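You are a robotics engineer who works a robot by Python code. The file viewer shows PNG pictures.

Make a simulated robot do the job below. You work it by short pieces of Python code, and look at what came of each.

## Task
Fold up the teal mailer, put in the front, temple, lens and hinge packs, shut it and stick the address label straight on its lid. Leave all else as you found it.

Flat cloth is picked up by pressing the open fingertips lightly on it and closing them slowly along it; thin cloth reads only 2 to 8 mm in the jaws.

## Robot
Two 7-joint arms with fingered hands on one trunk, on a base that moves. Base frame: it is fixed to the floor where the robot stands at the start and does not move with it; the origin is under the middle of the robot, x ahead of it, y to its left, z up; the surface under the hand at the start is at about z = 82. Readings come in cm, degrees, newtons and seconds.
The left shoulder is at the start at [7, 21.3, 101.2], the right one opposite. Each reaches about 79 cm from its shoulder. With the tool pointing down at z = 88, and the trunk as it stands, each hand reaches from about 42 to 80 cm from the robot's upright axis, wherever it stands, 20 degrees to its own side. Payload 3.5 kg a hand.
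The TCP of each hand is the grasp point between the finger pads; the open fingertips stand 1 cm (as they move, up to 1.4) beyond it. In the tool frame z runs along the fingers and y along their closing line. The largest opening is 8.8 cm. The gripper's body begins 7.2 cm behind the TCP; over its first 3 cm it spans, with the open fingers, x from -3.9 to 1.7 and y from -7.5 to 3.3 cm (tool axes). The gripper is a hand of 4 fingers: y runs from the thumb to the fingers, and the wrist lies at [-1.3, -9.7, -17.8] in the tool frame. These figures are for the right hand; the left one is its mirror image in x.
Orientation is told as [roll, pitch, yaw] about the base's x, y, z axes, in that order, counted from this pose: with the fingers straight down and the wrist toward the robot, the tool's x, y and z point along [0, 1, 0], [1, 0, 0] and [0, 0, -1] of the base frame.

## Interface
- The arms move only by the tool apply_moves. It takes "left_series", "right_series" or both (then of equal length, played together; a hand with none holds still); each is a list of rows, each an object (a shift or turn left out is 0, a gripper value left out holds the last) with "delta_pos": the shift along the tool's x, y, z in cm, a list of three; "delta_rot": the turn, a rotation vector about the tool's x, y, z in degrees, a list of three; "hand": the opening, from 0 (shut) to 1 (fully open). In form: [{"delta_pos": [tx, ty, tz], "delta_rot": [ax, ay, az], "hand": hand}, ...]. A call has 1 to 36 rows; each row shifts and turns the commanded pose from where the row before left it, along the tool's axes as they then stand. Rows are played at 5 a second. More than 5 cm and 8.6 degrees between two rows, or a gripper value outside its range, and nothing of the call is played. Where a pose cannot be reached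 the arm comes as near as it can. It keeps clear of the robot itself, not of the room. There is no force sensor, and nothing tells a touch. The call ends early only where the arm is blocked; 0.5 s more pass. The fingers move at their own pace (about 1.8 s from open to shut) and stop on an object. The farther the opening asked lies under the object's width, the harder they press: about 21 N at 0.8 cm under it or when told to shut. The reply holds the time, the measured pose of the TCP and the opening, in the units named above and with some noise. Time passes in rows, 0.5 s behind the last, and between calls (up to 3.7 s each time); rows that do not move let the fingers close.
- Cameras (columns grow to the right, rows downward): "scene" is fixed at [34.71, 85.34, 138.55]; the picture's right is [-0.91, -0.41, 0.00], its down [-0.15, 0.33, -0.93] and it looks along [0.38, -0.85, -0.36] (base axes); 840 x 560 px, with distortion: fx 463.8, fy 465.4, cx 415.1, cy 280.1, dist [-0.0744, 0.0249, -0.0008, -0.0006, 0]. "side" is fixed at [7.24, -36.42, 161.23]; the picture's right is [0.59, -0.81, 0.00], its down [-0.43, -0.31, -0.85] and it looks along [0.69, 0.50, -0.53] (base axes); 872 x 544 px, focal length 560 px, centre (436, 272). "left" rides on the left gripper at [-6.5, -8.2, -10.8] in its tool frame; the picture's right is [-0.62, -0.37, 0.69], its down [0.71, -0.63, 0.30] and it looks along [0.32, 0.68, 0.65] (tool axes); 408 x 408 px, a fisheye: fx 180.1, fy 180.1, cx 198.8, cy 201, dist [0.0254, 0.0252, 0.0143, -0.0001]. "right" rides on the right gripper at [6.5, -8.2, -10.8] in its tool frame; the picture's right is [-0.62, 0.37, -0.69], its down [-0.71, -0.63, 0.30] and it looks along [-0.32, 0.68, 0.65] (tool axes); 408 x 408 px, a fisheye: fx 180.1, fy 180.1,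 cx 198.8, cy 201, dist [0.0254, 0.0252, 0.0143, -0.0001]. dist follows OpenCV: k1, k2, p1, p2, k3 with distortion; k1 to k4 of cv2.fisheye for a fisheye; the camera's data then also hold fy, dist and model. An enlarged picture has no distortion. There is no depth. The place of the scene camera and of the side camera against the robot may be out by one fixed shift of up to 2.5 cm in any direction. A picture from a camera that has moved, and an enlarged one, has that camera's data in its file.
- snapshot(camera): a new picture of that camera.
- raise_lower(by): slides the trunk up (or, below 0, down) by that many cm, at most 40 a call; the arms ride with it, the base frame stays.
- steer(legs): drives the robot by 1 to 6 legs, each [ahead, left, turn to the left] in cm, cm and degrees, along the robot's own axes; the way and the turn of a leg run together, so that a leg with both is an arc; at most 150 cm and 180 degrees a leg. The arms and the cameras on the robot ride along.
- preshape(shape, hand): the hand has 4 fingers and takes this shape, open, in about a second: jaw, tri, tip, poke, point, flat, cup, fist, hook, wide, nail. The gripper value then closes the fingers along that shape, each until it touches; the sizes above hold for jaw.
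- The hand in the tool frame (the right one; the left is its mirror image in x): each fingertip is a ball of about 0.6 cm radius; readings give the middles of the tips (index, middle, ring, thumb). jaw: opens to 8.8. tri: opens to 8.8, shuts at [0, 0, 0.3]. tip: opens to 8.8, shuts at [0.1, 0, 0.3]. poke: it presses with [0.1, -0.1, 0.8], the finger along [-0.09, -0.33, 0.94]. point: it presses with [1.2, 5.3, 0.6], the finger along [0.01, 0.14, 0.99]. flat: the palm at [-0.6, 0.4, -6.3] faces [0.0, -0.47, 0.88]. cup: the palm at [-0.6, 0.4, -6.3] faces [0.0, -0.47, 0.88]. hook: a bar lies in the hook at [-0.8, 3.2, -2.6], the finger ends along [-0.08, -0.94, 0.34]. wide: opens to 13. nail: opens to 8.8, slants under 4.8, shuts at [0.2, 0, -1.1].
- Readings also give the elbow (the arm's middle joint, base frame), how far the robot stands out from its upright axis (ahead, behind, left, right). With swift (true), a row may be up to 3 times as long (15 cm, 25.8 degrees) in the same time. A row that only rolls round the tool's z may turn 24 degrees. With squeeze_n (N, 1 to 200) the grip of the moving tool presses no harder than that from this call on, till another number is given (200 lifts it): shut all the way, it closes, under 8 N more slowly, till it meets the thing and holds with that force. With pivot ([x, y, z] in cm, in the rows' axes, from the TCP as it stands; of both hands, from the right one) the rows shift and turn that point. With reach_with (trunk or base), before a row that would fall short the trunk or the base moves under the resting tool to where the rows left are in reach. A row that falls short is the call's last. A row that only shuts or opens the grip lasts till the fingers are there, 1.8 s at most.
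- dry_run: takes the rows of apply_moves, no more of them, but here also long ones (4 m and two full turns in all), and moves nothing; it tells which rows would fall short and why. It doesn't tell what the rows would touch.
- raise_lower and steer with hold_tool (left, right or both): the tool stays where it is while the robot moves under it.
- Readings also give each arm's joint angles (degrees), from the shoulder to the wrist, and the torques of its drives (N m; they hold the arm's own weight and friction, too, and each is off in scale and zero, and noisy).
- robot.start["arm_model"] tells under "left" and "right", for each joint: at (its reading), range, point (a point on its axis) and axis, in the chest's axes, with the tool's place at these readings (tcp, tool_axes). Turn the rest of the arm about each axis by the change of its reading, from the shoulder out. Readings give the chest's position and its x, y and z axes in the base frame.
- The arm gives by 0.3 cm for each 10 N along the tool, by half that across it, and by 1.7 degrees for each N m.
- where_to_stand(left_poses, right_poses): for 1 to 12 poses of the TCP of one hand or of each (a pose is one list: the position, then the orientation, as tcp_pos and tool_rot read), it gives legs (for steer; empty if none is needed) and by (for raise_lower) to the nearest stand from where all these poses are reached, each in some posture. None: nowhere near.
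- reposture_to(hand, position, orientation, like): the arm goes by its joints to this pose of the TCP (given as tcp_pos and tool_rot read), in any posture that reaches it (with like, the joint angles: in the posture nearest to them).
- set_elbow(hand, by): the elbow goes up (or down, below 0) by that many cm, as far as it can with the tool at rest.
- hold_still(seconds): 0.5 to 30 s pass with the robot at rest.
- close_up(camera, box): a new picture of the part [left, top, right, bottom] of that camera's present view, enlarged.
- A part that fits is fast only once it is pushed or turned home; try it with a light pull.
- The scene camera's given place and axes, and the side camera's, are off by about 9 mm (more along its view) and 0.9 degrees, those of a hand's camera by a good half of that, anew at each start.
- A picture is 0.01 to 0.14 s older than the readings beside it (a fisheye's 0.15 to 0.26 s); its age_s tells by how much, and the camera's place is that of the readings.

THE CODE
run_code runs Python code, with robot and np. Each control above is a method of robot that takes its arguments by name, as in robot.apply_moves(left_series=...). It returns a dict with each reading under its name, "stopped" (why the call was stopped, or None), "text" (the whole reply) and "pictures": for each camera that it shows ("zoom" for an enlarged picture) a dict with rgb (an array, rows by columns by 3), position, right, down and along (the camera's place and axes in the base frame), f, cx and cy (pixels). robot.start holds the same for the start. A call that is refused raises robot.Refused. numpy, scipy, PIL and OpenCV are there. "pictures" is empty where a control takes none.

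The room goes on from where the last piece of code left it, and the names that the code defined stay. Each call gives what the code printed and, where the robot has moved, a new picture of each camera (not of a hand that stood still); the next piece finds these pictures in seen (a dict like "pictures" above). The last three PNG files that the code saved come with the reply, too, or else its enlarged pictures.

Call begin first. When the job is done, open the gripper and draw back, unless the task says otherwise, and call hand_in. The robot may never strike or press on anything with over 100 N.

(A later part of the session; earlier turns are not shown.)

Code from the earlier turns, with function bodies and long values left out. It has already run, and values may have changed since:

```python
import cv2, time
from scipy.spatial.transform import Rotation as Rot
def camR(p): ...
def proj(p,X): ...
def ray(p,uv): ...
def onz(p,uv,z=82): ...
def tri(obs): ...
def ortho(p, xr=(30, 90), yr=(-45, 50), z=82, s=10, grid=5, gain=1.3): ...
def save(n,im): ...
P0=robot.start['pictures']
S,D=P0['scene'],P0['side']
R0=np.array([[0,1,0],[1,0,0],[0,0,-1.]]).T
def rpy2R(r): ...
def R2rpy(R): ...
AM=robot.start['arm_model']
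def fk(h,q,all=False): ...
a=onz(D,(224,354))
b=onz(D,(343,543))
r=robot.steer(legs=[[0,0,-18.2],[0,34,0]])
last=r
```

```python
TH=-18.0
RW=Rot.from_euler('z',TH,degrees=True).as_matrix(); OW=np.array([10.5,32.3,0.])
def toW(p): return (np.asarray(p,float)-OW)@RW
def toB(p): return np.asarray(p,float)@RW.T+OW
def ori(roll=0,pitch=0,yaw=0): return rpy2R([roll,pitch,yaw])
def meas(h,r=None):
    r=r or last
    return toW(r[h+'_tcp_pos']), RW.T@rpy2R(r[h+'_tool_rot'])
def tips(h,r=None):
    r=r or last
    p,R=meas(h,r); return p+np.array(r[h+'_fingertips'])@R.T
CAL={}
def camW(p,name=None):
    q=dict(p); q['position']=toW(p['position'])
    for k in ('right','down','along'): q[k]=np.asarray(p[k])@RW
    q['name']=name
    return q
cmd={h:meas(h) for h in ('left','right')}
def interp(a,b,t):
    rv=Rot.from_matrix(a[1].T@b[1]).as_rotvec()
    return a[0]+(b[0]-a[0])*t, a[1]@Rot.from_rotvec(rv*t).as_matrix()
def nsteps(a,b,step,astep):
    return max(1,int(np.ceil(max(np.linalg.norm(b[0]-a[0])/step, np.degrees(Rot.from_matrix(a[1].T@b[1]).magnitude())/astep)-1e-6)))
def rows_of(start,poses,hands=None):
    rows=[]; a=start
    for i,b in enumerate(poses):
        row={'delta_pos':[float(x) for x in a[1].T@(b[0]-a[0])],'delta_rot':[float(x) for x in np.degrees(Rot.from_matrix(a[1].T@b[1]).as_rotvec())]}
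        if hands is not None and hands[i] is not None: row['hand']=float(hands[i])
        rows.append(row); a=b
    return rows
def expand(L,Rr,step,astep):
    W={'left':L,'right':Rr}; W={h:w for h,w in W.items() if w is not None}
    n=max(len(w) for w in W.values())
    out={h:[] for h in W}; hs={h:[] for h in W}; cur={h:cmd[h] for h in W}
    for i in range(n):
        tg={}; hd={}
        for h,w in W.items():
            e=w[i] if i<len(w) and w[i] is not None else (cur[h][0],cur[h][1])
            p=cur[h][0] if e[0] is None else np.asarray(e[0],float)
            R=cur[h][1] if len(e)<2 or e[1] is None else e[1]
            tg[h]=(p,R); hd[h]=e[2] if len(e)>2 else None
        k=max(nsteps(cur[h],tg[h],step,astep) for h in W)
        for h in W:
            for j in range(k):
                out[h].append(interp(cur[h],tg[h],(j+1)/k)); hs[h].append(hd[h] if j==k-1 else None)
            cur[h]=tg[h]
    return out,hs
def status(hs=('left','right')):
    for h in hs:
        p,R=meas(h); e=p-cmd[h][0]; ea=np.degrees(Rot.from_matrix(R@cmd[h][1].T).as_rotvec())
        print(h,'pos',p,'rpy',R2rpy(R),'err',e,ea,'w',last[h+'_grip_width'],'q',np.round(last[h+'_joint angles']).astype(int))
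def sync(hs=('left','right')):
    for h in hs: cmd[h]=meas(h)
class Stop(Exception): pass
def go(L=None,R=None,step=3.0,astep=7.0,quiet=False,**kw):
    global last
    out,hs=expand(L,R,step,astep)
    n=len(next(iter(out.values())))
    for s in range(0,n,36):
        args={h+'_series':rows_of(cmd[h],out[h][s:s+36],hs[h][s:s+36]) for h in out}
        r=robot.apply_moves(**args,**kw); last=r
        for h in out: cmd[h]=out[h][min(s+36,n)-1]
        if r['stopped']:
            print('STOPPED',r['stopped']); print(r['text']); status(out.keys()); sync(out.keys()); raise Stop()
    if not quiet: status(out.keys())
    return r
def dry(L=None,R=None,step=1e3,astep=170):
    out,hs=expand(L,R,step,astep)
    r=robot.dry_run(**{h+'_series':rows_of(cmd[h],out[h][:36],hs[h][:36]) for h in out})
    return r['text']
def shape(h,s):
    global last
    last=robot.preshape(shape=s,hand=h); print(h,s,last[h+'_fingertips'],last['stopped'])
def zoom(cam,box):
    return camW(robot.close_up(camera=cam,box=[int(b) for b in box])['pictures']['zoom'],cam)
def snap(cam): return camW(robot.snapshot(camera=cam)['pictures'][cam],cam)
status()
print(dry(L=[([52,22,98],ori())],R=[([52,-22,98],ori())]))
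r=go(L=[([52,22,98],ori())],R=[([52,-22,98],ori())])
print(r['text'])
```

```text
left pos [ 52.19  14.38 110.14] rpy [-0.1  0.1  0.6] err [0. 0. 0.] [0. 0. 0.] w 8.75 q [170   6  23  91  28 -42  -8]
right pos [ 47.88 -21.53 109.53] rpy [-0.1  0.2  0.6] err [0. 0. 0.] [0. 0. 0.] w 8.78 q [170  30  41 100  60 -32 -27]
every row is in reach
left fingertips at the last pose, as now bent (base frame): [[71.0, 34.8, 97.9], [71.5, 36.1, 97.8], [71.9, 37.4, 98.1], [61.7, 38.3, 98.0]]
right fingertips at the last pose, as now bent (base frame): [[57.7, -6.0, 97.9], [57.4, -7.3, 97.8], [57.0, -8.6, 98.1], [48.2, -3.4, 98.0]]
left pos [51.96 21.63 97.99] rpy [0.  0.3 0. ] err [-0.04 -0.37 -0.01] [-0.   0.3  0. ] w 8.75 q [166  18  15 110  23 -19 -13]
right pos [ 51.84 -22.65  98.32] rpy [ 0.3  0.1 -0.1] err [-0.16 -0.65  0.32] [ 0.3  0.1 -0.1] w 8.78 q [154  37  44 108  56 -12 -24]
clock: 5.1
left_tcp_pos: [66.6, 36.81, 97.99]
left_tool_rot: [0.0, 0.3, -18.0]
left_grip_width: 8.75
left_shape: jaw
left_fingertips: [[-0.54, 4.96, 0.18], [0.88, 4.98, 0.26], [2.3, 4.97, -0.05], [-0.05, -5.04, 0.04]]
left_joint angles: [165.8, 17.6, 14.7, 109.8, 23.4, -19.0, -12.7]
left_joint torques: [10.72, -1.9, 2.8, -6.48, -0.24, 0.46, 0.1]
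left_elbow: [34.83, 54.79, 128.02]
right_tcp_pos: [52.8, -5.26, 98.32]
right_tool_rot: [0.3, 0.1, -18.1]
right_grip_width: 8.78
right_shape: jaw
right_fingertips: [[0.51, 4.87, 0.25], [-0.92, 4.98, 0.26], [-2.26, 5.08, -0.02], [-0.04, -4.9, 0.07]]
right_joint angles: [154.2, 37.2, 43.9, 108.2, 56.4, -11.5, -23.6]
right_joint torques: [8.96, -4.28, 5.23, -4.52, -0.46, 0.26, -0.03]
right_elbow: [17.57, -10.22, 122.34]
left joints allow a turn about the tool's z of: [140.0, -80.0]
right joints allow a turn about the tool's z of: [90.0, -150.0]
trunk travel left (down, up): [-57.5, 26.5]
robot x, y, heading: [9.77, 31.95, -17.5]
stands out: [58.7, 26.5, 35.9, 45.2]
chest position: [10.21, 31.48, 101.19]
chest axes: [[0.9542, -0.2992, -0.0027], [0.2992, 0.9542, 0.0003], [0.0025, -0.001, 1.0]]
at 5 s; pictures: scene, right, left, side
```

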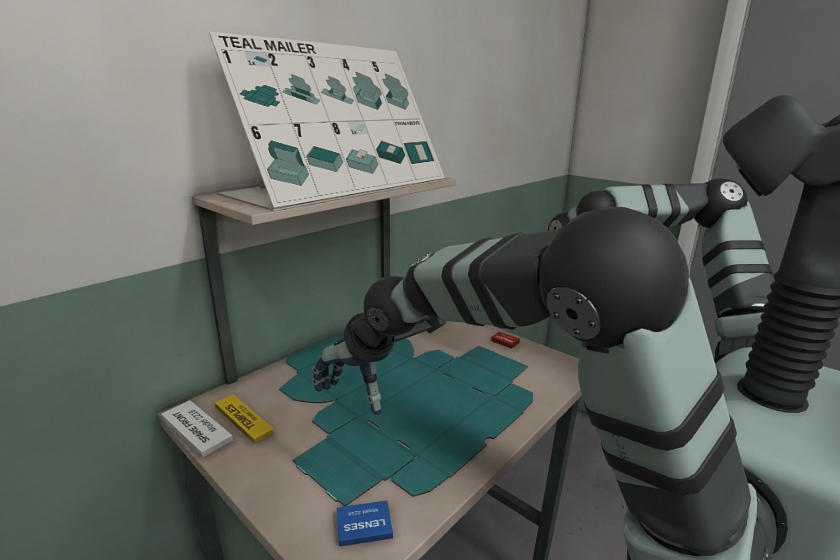

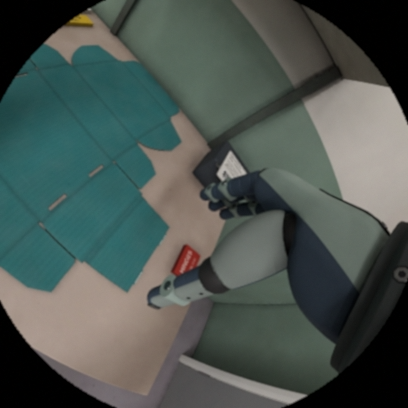

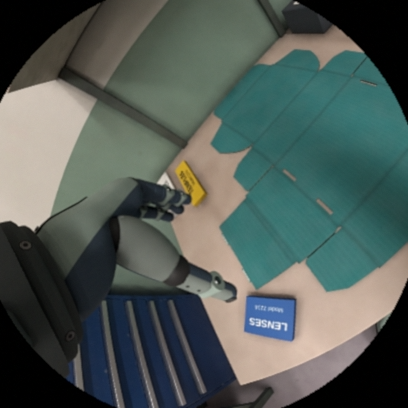

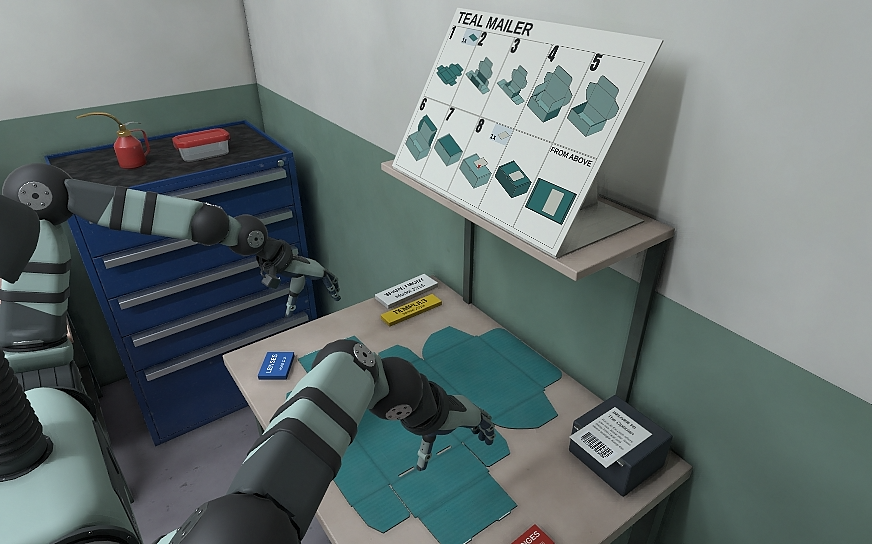

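```python
last=robot.hold_still(seconds=1.5); status()
print(robot.dry_run(left_series=[{}],right_series=[{}])['text'])
print(toB(tips('left')),toB(tips('right')))
r=go(L=[(None,None)],R=[(None,None)])
r=go(L=[(None,None)],R=[(None,None)])
print(robot.dry_run(left_series=[{}],right_series=[{}]).keys())
```

```text
left pos [51.96 21.63 98.  ] rpy [0.  0.3 0. ] err [-0.04 -0.37  0.  ] [-0.   0.3  0. ] w 8.75 q [166  18  15 110  23 -19 -13]
right pos [ 51.84 -22.64  98.32] rpy [ 0.3 -0.1  0.1] err [-0.16 -0.64  0.32] [ 0.3 -0.1  0.1] w 8.78 q [154  37  44 108  56 -12 -24]
every row is in reach
left fingertips at the last pose, as now bent (base frame): [[71.0, 34.8, 97.9], [71.5, 36.1, 97.8], [71.9, 37.5, 98.1], [61.7, 38.4, 98.0]]
right fingertips at the last pose, as now bent (base frame): [[57.7, -6.0, 98.0], [57.4, -7.3, 97.9], [57.0, -8.7, 98.2], [48.2, -3.4, 98.0]]
[[71.15 34.76 97.79]
 [71.61 36.11 97.71]
 [72.04 37.46 98.02]
 [61.79 38.32 97.99]] [[57.6  -6.26 98.08]
 [57.27 -7.65 98.06]
 [56.95 -8.96 98.34]
 [48.14 -3.78 98.24]]
left pos [51.81 21.53 98.05] rpy [0.  0.3 0. ] err [-0.19 -0.47  0.05] [-0.   0.3  0. ] w 8.75 q [166  18  15 110  23 -19 -13]
right pos [ 51.85 -22.54  98.2 ] rpy [ 0.3 -0.1  0.1] err [-0.15 -0.54  0.2 ] [ 0.3 -0.1  0.1] w 8.78 q [154  37  44 108  56 -12 -24]
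left pos [51.83 21.52 98.04] rpy [0.  0.3 0. ] err [-0.17 -0.48  0.04] [-0.   0.3  0. ] w 8.75 q [166  18  15 110  23 -19 -13]
right pos [ 51.88 -22.57  98.19] rpy [ 0.3 -0.1  0.1] err [-0.12 -0.57  0.19] [ 0.3 -0.1  0.1] w 8.78 q [154  37  44 108  56 -12 -24]
dict_keys(['stopped', 'text', 'every row is in reach', 'left fingertips at the last pose, as now bent (base frame)', 'right fingertips at the last pose, as now bent (base frame)', 'pictures'])
at 8 s; pictures: scene, side
```

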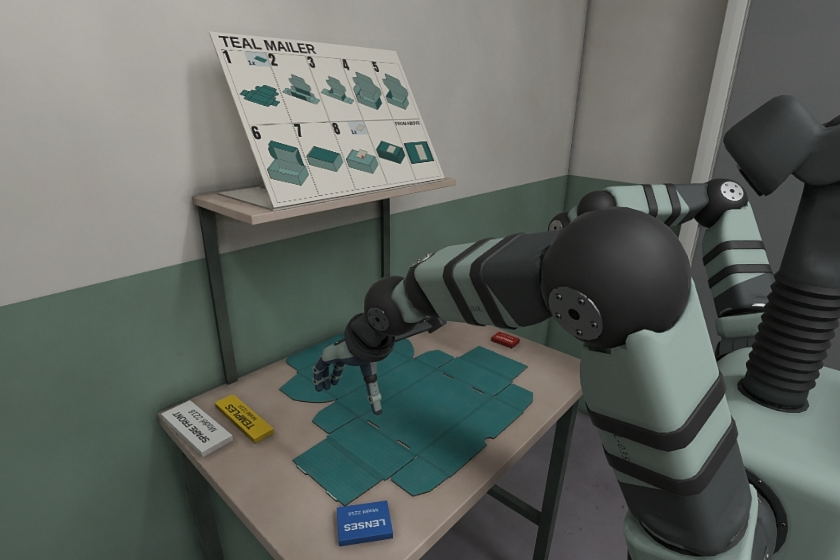

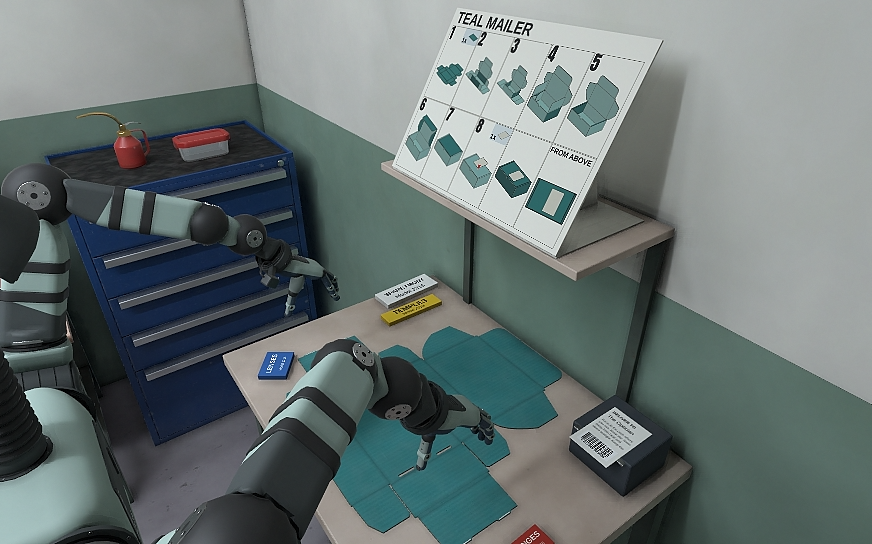

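```python
def dtips(h,row):
    r=robot.dry_run(**{h+'_series':[row]})
    k=[k for k in r if k.startswith(h+' fingertips')]
    return toW(np.array(r[k[0]])) if k else None
def truecmd(h):
    t0=dtips(h,{}); 
    tx=dtips(h,{'delta_pos':[100,0,0]}); ty=dtips(h,{'delta_pos':[0,100,0]})
    ex=(tx-t0).mean(0)/100; ey=(ty-t0).mean(0)/100
    M=np.array([ex,ey,np.cross(ex,ey)]).T; U,_,Vt=np.linalg.svd(M); R=U@Vt
    p=(t0-np.array(last[h+'_fingertips'])@R.T).mean(0)
    return p,R
t=time.time()
for h in ('left','right'):
    try:
        p,R=truecmd(h); print(h,p,R2rpy(R))
    except Exception as e: print(e, robot.dry_run(**{h+'_series':[{'delta_pos':[100,0,0]}]})['text'])
print(time.time()-t)
```

```text
left [51.83 21.62 98.05] [ 0.07 -0.06 -0.01]
right [ 51.83 -22.31  98.16] [ 0.07 -0.13 -0.02]
6.252426385879517
at 8 s; pictures: scene, side
```

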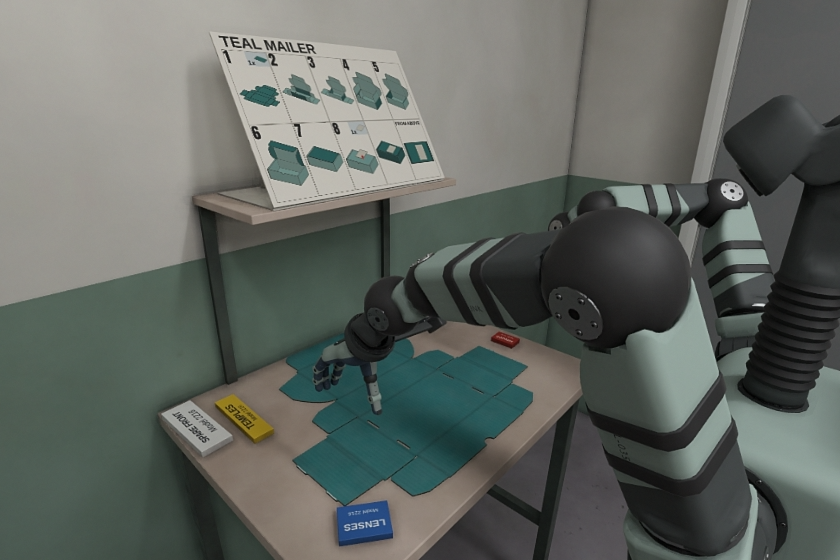

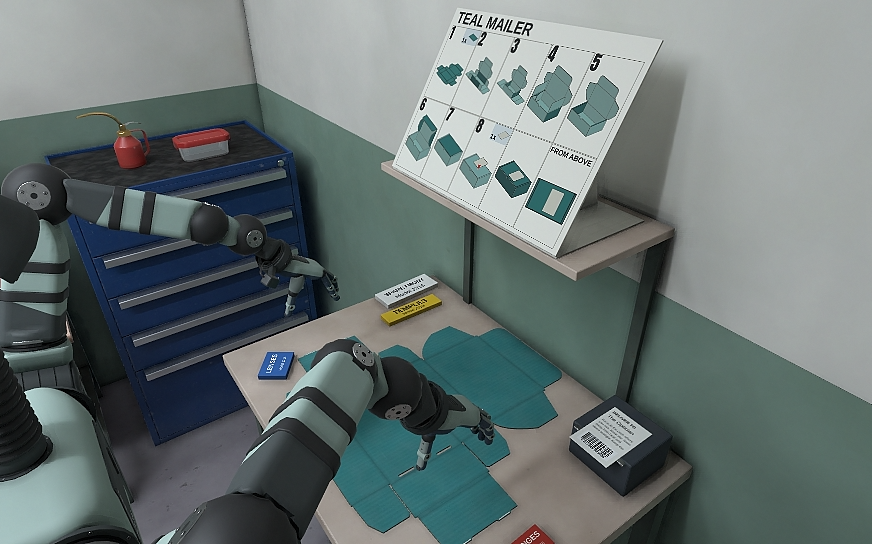

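```python
def sync(hs=('left','right')):
    for h in hs: cmd[h]=truecmd(h)
sync()
print(dry(L=[([52,34,108],ori(0,0,50))]))
go(L=[([52,34,108],ori(0,0,50))])
SW=camW(P0['scene'],'scene'); DW=camW(P0['side'],'side')
FIX={'scene':SW,'side':DW}
def zat(cam,X,half=45,aspect=1.5):
    base=FIX[cam] if cam in FIX else snap(cam)
    uv=proj(base,X); H,Wd=base['rgb'].shape[:2]
    a=Wd/H
    box=[uv[0]-half*a,uv[1]-half,uv[0]+half*a,uv[1]+half]
    dx=max(0,-box[0])-max(0,box[2]-Wd); dy=max(0,-box[1])-max(0,box[3]-H)
    return zoom(cam,[box[0]+dx,box[1]+dy,box[2]+dx,box[3]+dy])
SH={}
ims=[]
for s,hv in [('jaw',1),('jaw',0),('tip',1),('tip',0),('nail',0.5),('nail',0),('poke',None),('point',None),('flat',None),('hook',None),('hook',0),('wide',None)]:
    if last['left_shape']!=s: last=robot.preshape(shape=s,hand='left')
    if hv is not None: go(L=[(None,None,hv)],quiet=True)
    SH[(s,hv)]=np.array(last['left_fingertips']); print(s,hv,last['left_fingertips'],last['left_grip_width'])
    z=zat('scene',cmd['left'][0]+[0,0,5],60)
    im=z['rgb'].copy()
    im=np.clip(im*1.5,0,255).astype(np.uint8)
    for t in tips('left'): cv2.circle(im,tuple(int(x) for x in proj(z,t)),3,(255,0,0),-1)
    cv2.putText(im,'%s %s'%(s,hv),(150,40),0,1.2,(255,255,0),2)
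    ims.append(cv2.resize(im[:,140:700],(420,420),interpolation=cv2.INTER_AREA))
save('a.png',np.vstack([np.hstack(ims[0:3]),np.hstack(ims[3:6])])); save('b.png',np.vstack([np.hstack(ims[6:9]),np.hstack(ims[9:12])]))
```

```text
every row is in reach
left fingertips at the last pose, as now bent (base frame): [[74.9, 50.7, 107.9], [74.2, 51.9, 107.8], [73.5, 53.1, 108.1], [66.2, 45.9, 108.0]]
left pos [ 51.95  33.93 108.07] rpy [ 0.2  0.1 50.2] err [-0.05 -0.07  0.07] [0.05 0.22 0.2 ] w 8.75 q [164   5   4  85  48 -42   6]
jaw 1 [[-0.54, 4.96, 0.18], [0.88, 4.98, 0.26], [2.3, 4.97, -0.05], [-0.05, -5.04, 0.04]] 8.75
jaw 0 [[-0.46, 0.12, 0.33], [0.9, 0.06, 0.3], [2.27, 0.18, 0.07], [0.07, -0.47, 0.18]] 0.0
tip 1 [[-0.02, 4.86, 0.2], [0.76, -0.29, -4.02], [2.21, -0.57, -4.64], [0.05, -4.96, 0.04]] 8.28
tip 0 [[-0.14, 0.38, 0.35], [0.76, -0.29, -4.02], [2.21, -0.57, -4.64], [0.03, -0.54, 0.34]] 0.01
nail 0.5 [[-0.02, 2.69, -1.06], [0.66, -0.34, -4.01], [2.08, -0.63, -4.66], [0.06, -2.85, -1.09]] 4.37
nail 0 [[-0.34, 0.28, -1.02], [0.66, -0.34, -4.01], [2.08, -0.63, -4.66], [-0.2, -0.5, -1.13]] 0.01
poke None [[-0.22, 0.48, 0.39], [0.76, -0.29, -3.48], [2.01, -0.6, -4.22], [-0.94, 0.14, -3.26]] 0.01
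point None [[-1.17, 5.58, -0.17], [0.82, -0.54, -4.41], [2.06, -0.94, -4.78], [-1.47, 2.93, -2.28]] 0.01
flat None [[-0.98, 8.0, -1.92], [0.79, 8.32, -1.03], [2.68, 7.38, -1.2], [-3.53, 4.68, -3.93]] 0.01
hook None [[-0.62, 3.03, -1.18], [0.89, 3.5, -0.69], [2.37, 2.99, -1.21], [-4.07, 4.21, -3.58]] 3.97
hook 0 [[-0.61, 0.3, -4.34], [0.8, 0.3, -4.14], [2.29, 0.01, -4.4], [-3.61, 4.3, -3.57]] 0.34
wide None [[-0.52, 6.72, -1.03], [0.93, 6.85, -0.87], [2.32, 6.66, -1.28], [-0.73, -6.51, -0.7]] 10.72
at 32 s; pictures: scene, left, side, a.png, b.png
```

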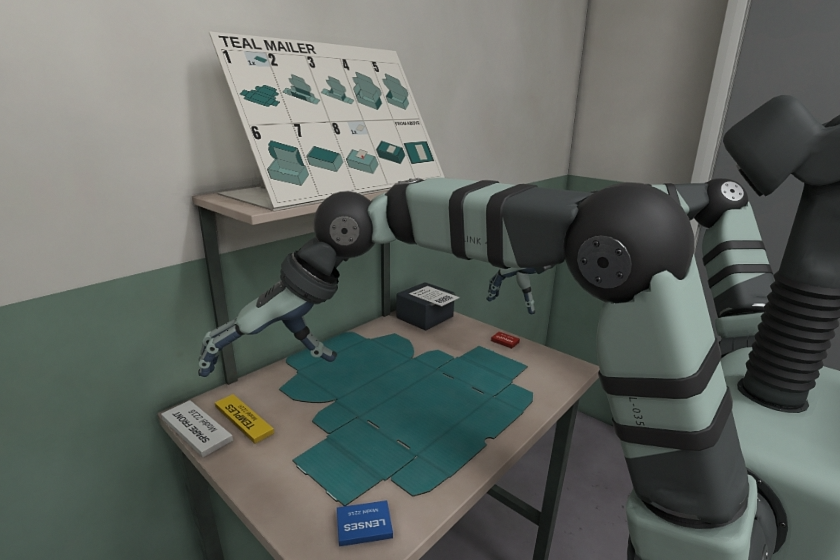

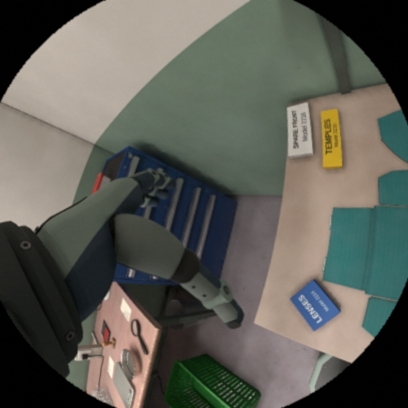

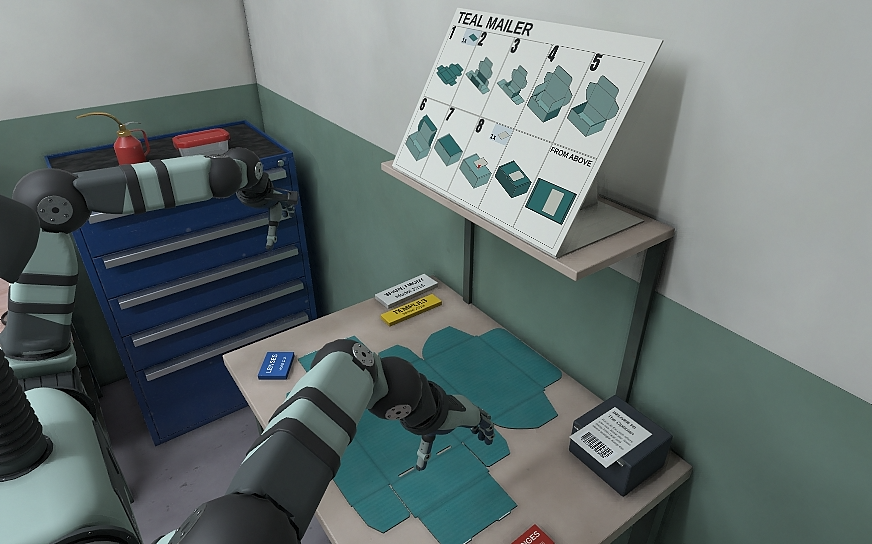

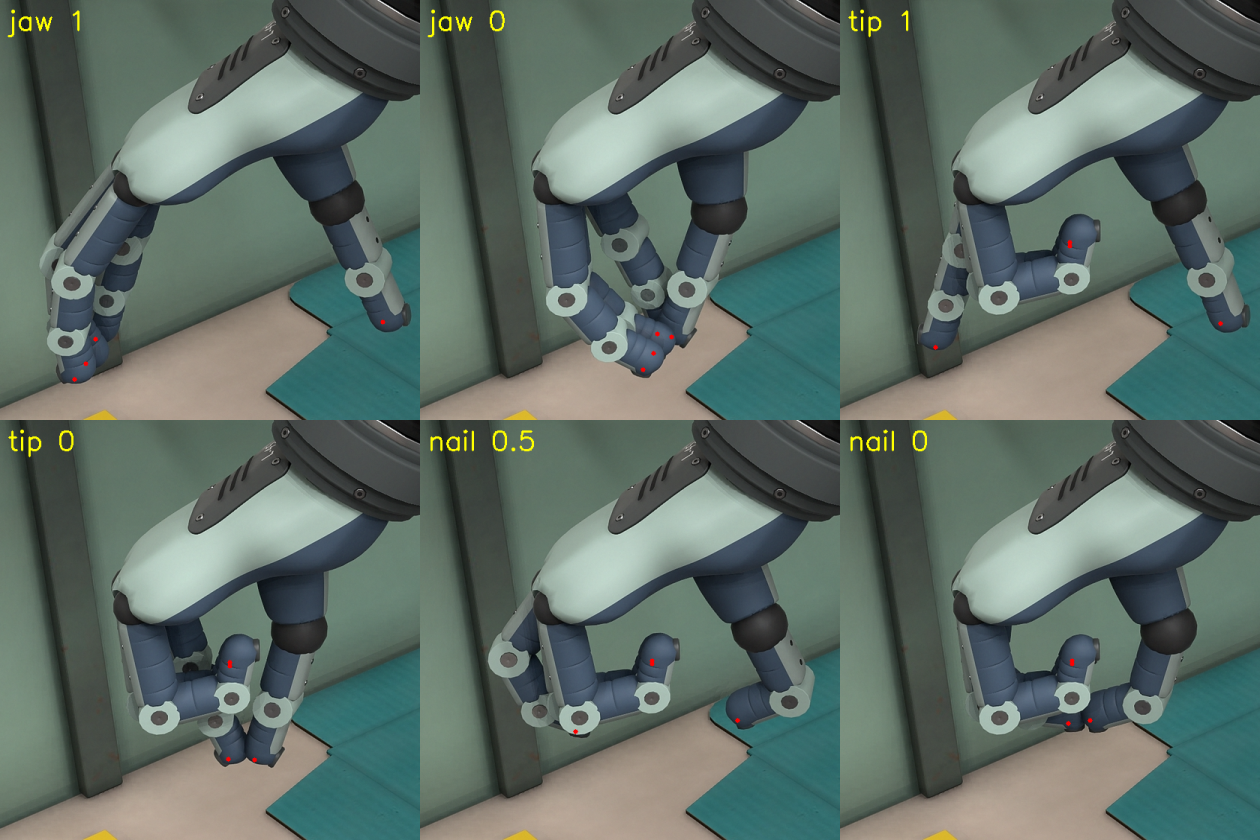

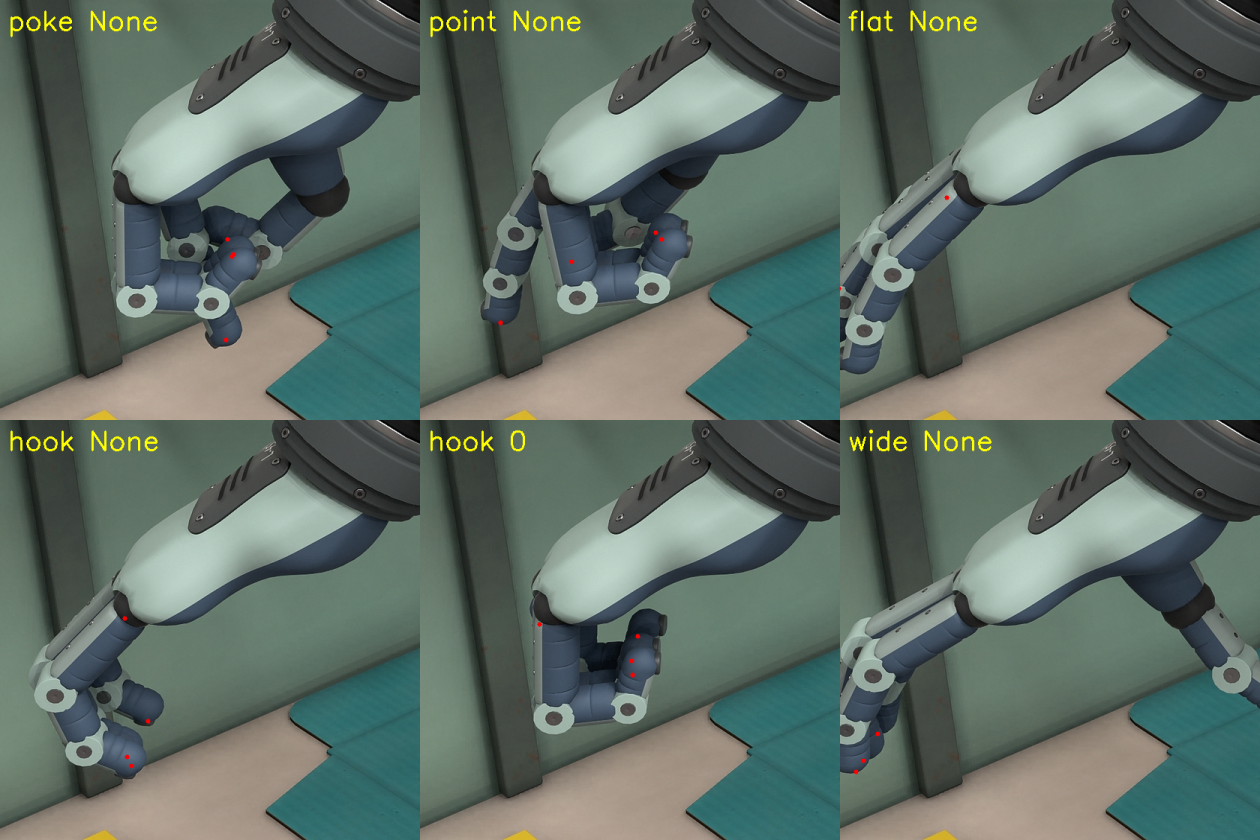

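```python
shape('left','tip'); shape('right','tip')
go(L=[(None,None,1)],R=[(None,None,1)],quiet=True)
OBS=[]
def grab(h,cams=('scene','side')):
    for cam in cams:
        z=zat(cam,cmd[h][0],48)
        OBS.append(dict(h=h,cam=cam,z=z,T=tips(h)[[0,3]]))
poses=[(([45,24,92],ori(0,0,30)),([45,-28,112],ori(0,0,0))),
       (([66,20,92],ori(0,0,20)),([62,-24,96],ori(0,0,0))),
       (([55,34,110],ori(0,0,20)),([44,-20,90],ori(0,0,20))),
       (([55,34,110],ori(0,0,20)),([60,-2,90],ori(0,0,30))),
       (([52,4,92],ori(0,0,-10)),([45,-34,104],ori(0,0,0)))]
for a,b in poses: print(dry(L=[a],R=[b]).split('\n')[0])
```

```text
left tip [[0.0, 5.09, 0.11], [0.81, -0.19, -3.73], [2.11, -0.57, -4.05], [-0.29, -5.21, 0.11]] None
right tip [[-0.08, 4.83, 0.17], [-0.7, -0.29, -3.81], [-2.13, -0.64, -4.35], [-0.04, -4.9, 0.07]] None
every row is in reach
every row is in reach
every row is in reach
every row is in reach
every row is in reach
at 35 s; pictures: scene, left, side
```

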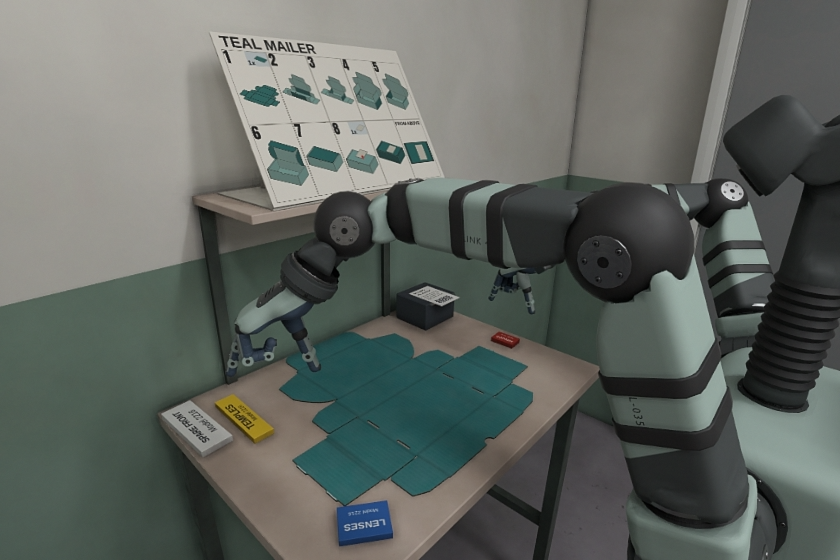

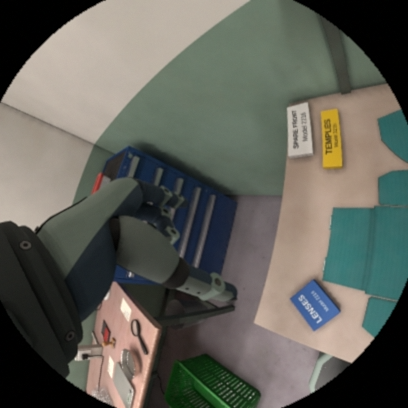

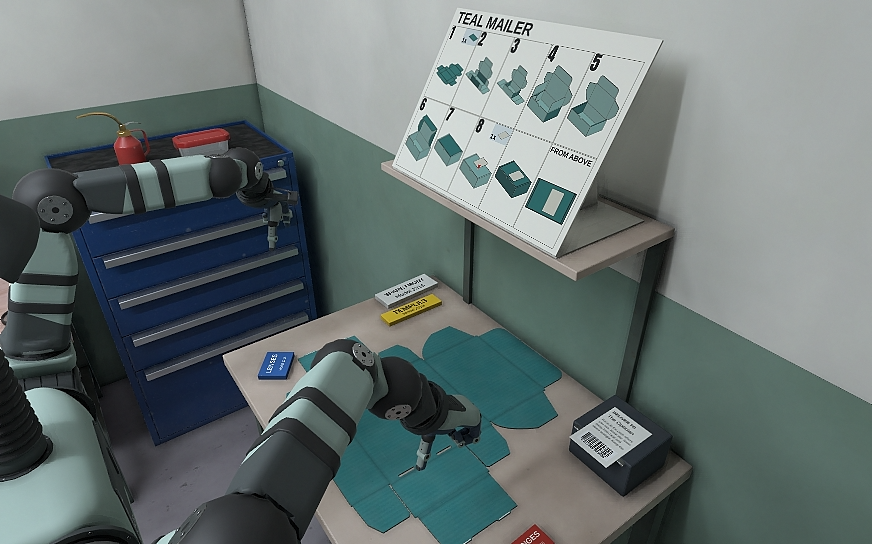

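```python
HOBS=[]
for a,b in poses:
    go(L=[a],R=[b],step=4)
    last=robot.hold_still(seconds=0.6)
    for h in ('left','right'):
        grab(h)
        HOBS.append(dict(h=h,pose=meas(h),p=snap(h)))
def crop(z,uv,half=40,k=3,gain=1.6):
    M=np.array([[k,0,-k*uv[0]+half*k],[0,k,-k*uv[1]+half*k]],float)
    im=cv2.warpAffine(z['rgb'],M,(2*half*k,2*half*k),flags=cv2.INTER_CUBIC)
    return np.clip(im*gain,0,255).astype(np.uint8)
def montage(ims,n):
    while len(ims)%n: ims=ims+[np.zeros_like(ims[0])]
    return np.vstack([np.hstack(ims[i:i+n]) for i in range(0,len(ims),n)])
def showobs(cam,corr=lambda z:z):
    ims=[]
    for i,o in enumerate(OBS):
        if o['cam']!=cam: continue
        for j in range(2):
            z=corr(o['z']); uv=proj(z,o['T'][j]); im=crop(z,uv,60,2)
            rad=0.6*z['f']/((o['T'][j]-z['position'])@z['along'])*2
            cv2.circle(im,(120,120),int(rad),(255,0,0),1)
            for t in range(0,240,20): cv2.line(im,(t,0),(t,5),(255,255,0),1); cv2.line(im,(0,t),(5,t),(255,255,0),1)
            cv2.putText(im,'%d,%d'%(i,j),(10,25),0,0.6,(255,255,0),2); ims.append(im)
    return montage(ims,5)
save('a.png',showobs('scene')); save('b.png',showobs('side'))
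```

```text
left pos [44.77 23.97 92.07] rpy [ 0.   0.2 29.8] err [-0.23 -0.03  0.07] [-0.1   0.17 -0.2 ] w 8.36 q [167  14  19 129  41  -8  22]
right pos [ 45.01 -28.17 112.21] rpy [0.1 0.2 0.2] err [ 0.01 -0.17  0.21] [0.1 0.2 0.2] w 8.6 q [170  40  50  95  78 -30 -44]
left pos [66.07 19.86 92.11] rpy [ 0.   0.3 20.1] err [ 0.07 -0.14  0.11] [-0.1   0.28  0.1 ] w 8.36 q [135   2  16  71  31 -25   2]
right pos [ 62.19 -24.27  96.  ] rpy [0.1 0.1 0.2] err [ 0.19 -0.27  0.  ] [0.1 0.1 0.2] w 8.6 q [136  30  47  80  53 -14 -38]
left pos [ 54.51  33.75 109.94] rpy [-0.1  0.1 20.1] err [-0.49 -0.25 -0.06] [-0.13  0.06  0.1 ] w 8.36 q [166  14   4  81  33 -42 -16]
right pos [ 43.91 -20.09  89.88] rpy [-0.1  0.1 19.9] err [-0.09 -0.09 -0.12] [-0.13  0.06 -0.1 ] w 8.6 q [150  54  48 132  54   0 -34]
left pos [ 54.69  33.62 109.81] rpy [-0.2  0.2 20.1] err [-0.31 -0.38 -0.19] [-0.26  0.12  0.1 ] w 8.36 q [166  14   4  81  33 -42 -16]
right pos [60.11 -2.19 90.09] rpy [-0.   0.1 29.9] err [ 0.11 -0.19  0.09] [-0.05  0.09 -0.1 ] w 8.6 q [126  12  54  81  39 -13 -41]
left pos [51.85  3.98 92.04] rpy [  0.1   0.  -10.2] err [-0.15 -0.02  0.04] [ 0.1  -0.02 -0.2 ] w 8.36 q [154   1  32 108  23 -11   1]
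right pos [ 45.06 -34.01 104.13] rpy [0.3 0.1 0.2] err [ 0.06 -0.01  0.13] [0.3 0.1 0.2] w 8.6 q [169  56  45 107  76 -19 -46]
at 50 s; pictures: scene, right, left, side, a.png, b.png
```

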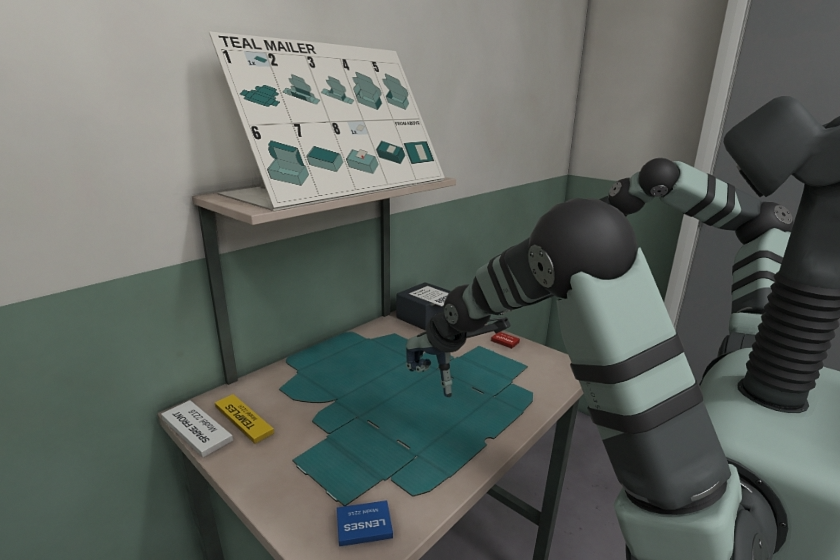

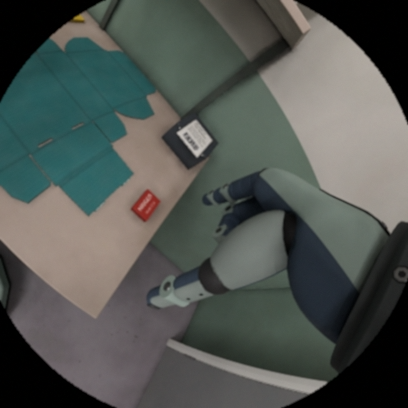

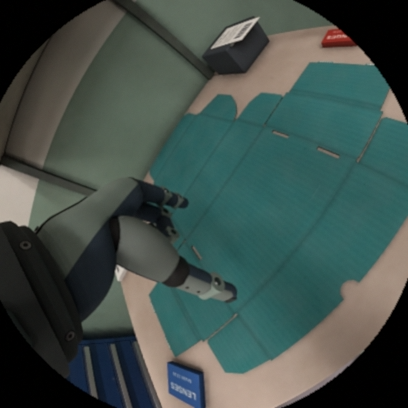

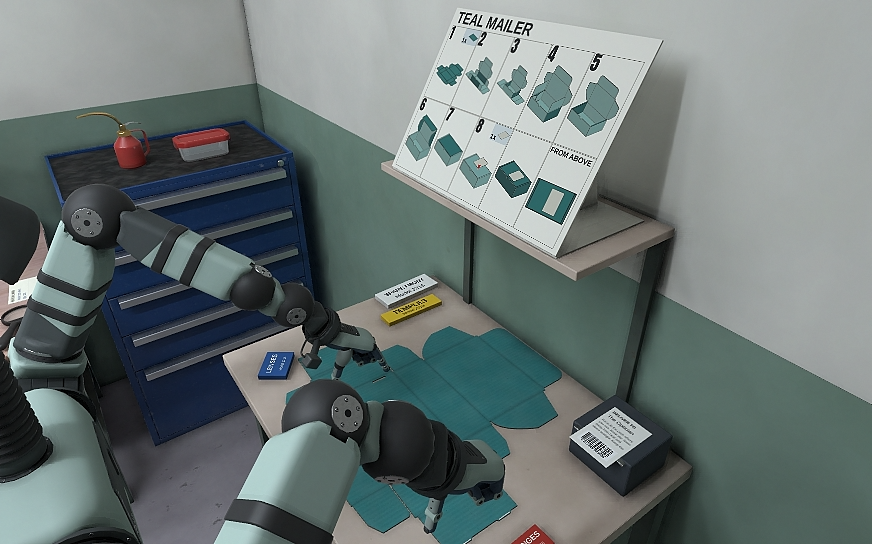

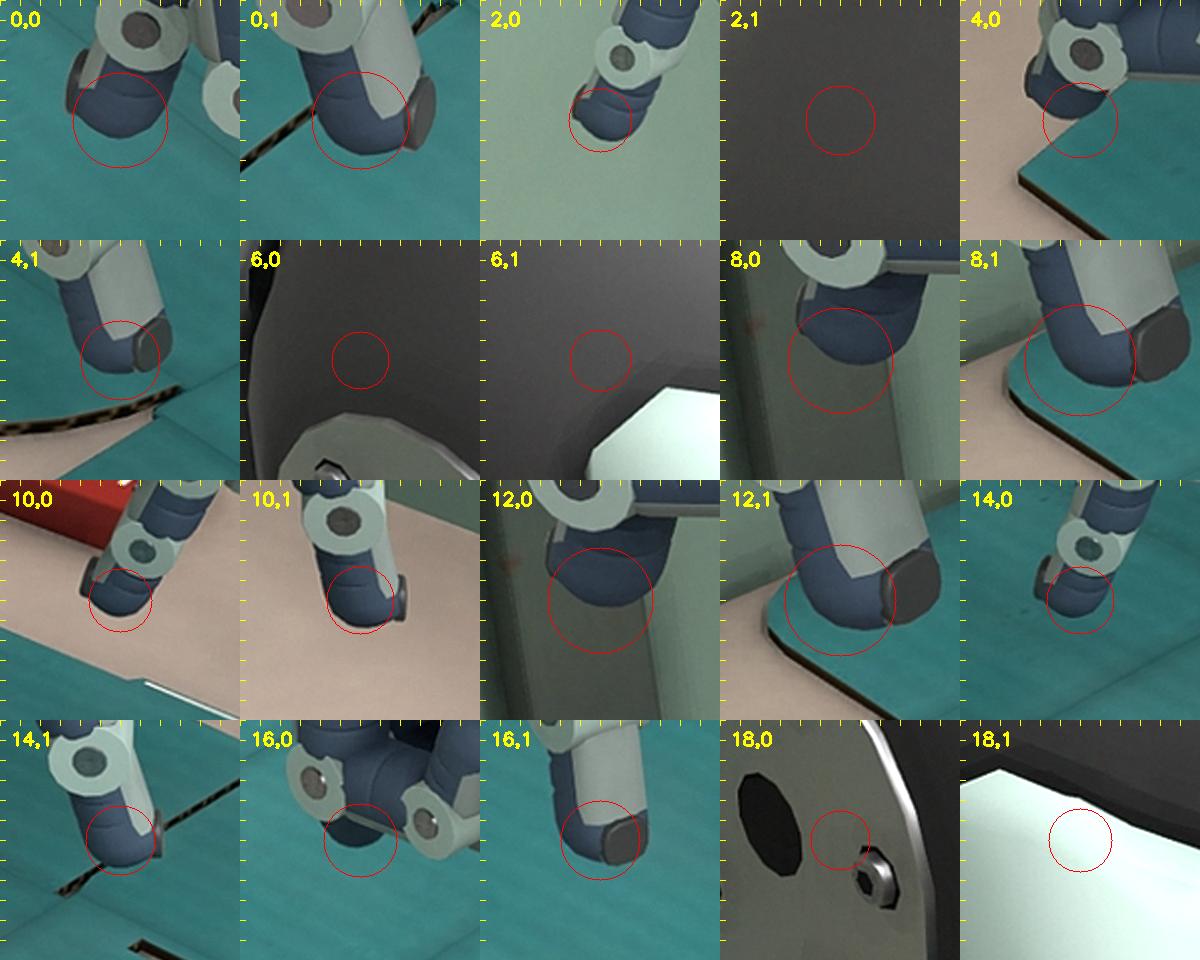

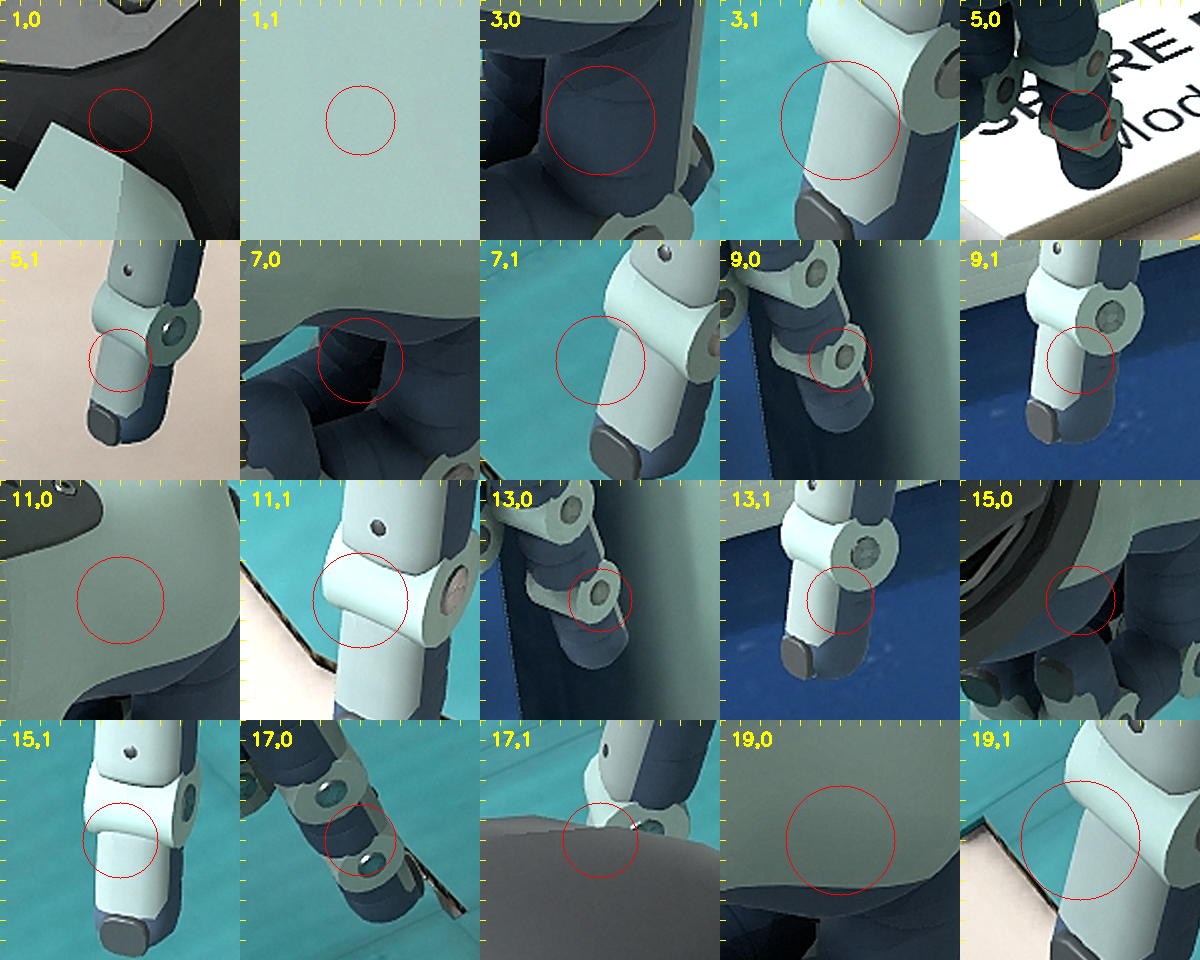

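```python
from scipy.optimize import least_squares
TIPOBS={(0,0):(2,-29),(0,1):(5,-13),(2,0):(8,-10),(4,0):(-11,-38),(4,1):(0,-25),(8,0):(20,-47),(8,1):(30,-28),(10,0):(1,-15),(10,1):(2,-5),(12,0):(10,-46),(12,1):(22,-25),(14,0):(-2,-16),(14,1):(3,-7),(16,0):(-3,-29),(16,1):(2,-14),
(5,0):(10,40),(5,1):(12,53),(7,1):(42,85),(9,0):(0,42),(9,1):(-2,51),(13,0):(-3,38),(13,1):(-7,47),(15,1):(17,80),(17,0):(22,48)}
CAL={k:np.zeros(6) for k in ('scene','side','left','right')}
def corr(p,cal=None):
    cal=cal or CAL
    c=cal[p['name']]; q=dict(p)
    dR=Rot.from_rotvec(np.radians(c[3:])).as_matrix(); dt=c[:3]
    if p['name'] in('left','right'):
        T=p['toolR']; dR=T@dR@T.T; dt=T@dt
    q['position']=p['position']+dt
    for k in ('right','down','along'): q[k]=dR@p[k]
    return q
for o in HOBS: o['p']['toolR']=o['pose'][1]
def tipres(cal):
    res=[]
    for (i,j),d in TIPOBS.items():
        o=OBS[i]; uv=proj(o['z'],o['T'][j])+np.array(d)/2
        z=corr(o['z'],cal); dist=np.linalg.norm(o['T'][j]-z['position'])
        res+=list((proj(z,o['T'][j])-uv)*dist/z['f']/0.15)
    return res
def f(x):
    cal=dict(CAL); cal['scene']=x[:6]; cal['side']=x[6:]
    return np.r_[tipres(cal),x[:3]/1.5,x[3:6]/0.7,x[6:9]/1.5,x[9:]/0.7]
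s=least_squares(f,np.zeros(12)); CAL['scene']=s.x[:6]; CAL['side']=s.x[6:]; print(CAL,np.std(tipres(CAL))*0.15)
go(L=[([50,36,108],ori(0,0,10))],R=[([42,-42,108],ori(0,0,-10))],step=4)
ZS=zoom('scene',[265,320,555,515]); ZD=zoom('side',[265,315,625,544])
save('a.png',ortho(corr(ZS),xr=(35,95),yr=(-32,32),z=82.2,s=16,gain=1.6)); save('b.png',ortho(corr(ZD),xr=(35,95),yr=(-32,32),z=82.2,s=16))
```

```text
{'scene': array([ 0.73,  0.38, -0.2 , -0.33,  0.61, -0.18]), 'side': array([ 0.56,  1.36,  0.14,  0.07,  0.2 , -0.16]), 'left': array([0., 0., 0., 0., 0., 0.]), 'right': array([0., 0., 0., 0., 0., 0.])} 0.07824419538625087
left pos [50.89 18.74 99.06] rpy [-0.3 -0.1 -1.5] err [  0.89 -17.26  -8.94] [ -0.29  -0.12 -11.5 ] w 8.36 q [167  16  19 111  25 -20 -10]
right pos [ 43.93 -36.98 105.41] rpy [-0.2  0.3 -3.5] err [ 1.93  5.02 -2.59] [-0.16  0.32  6.5 ] w 8.6 q [171  58  47 103  83 -18 -49]
at 51 s; pictures: scene, right, left, side, a.png, b.png
```

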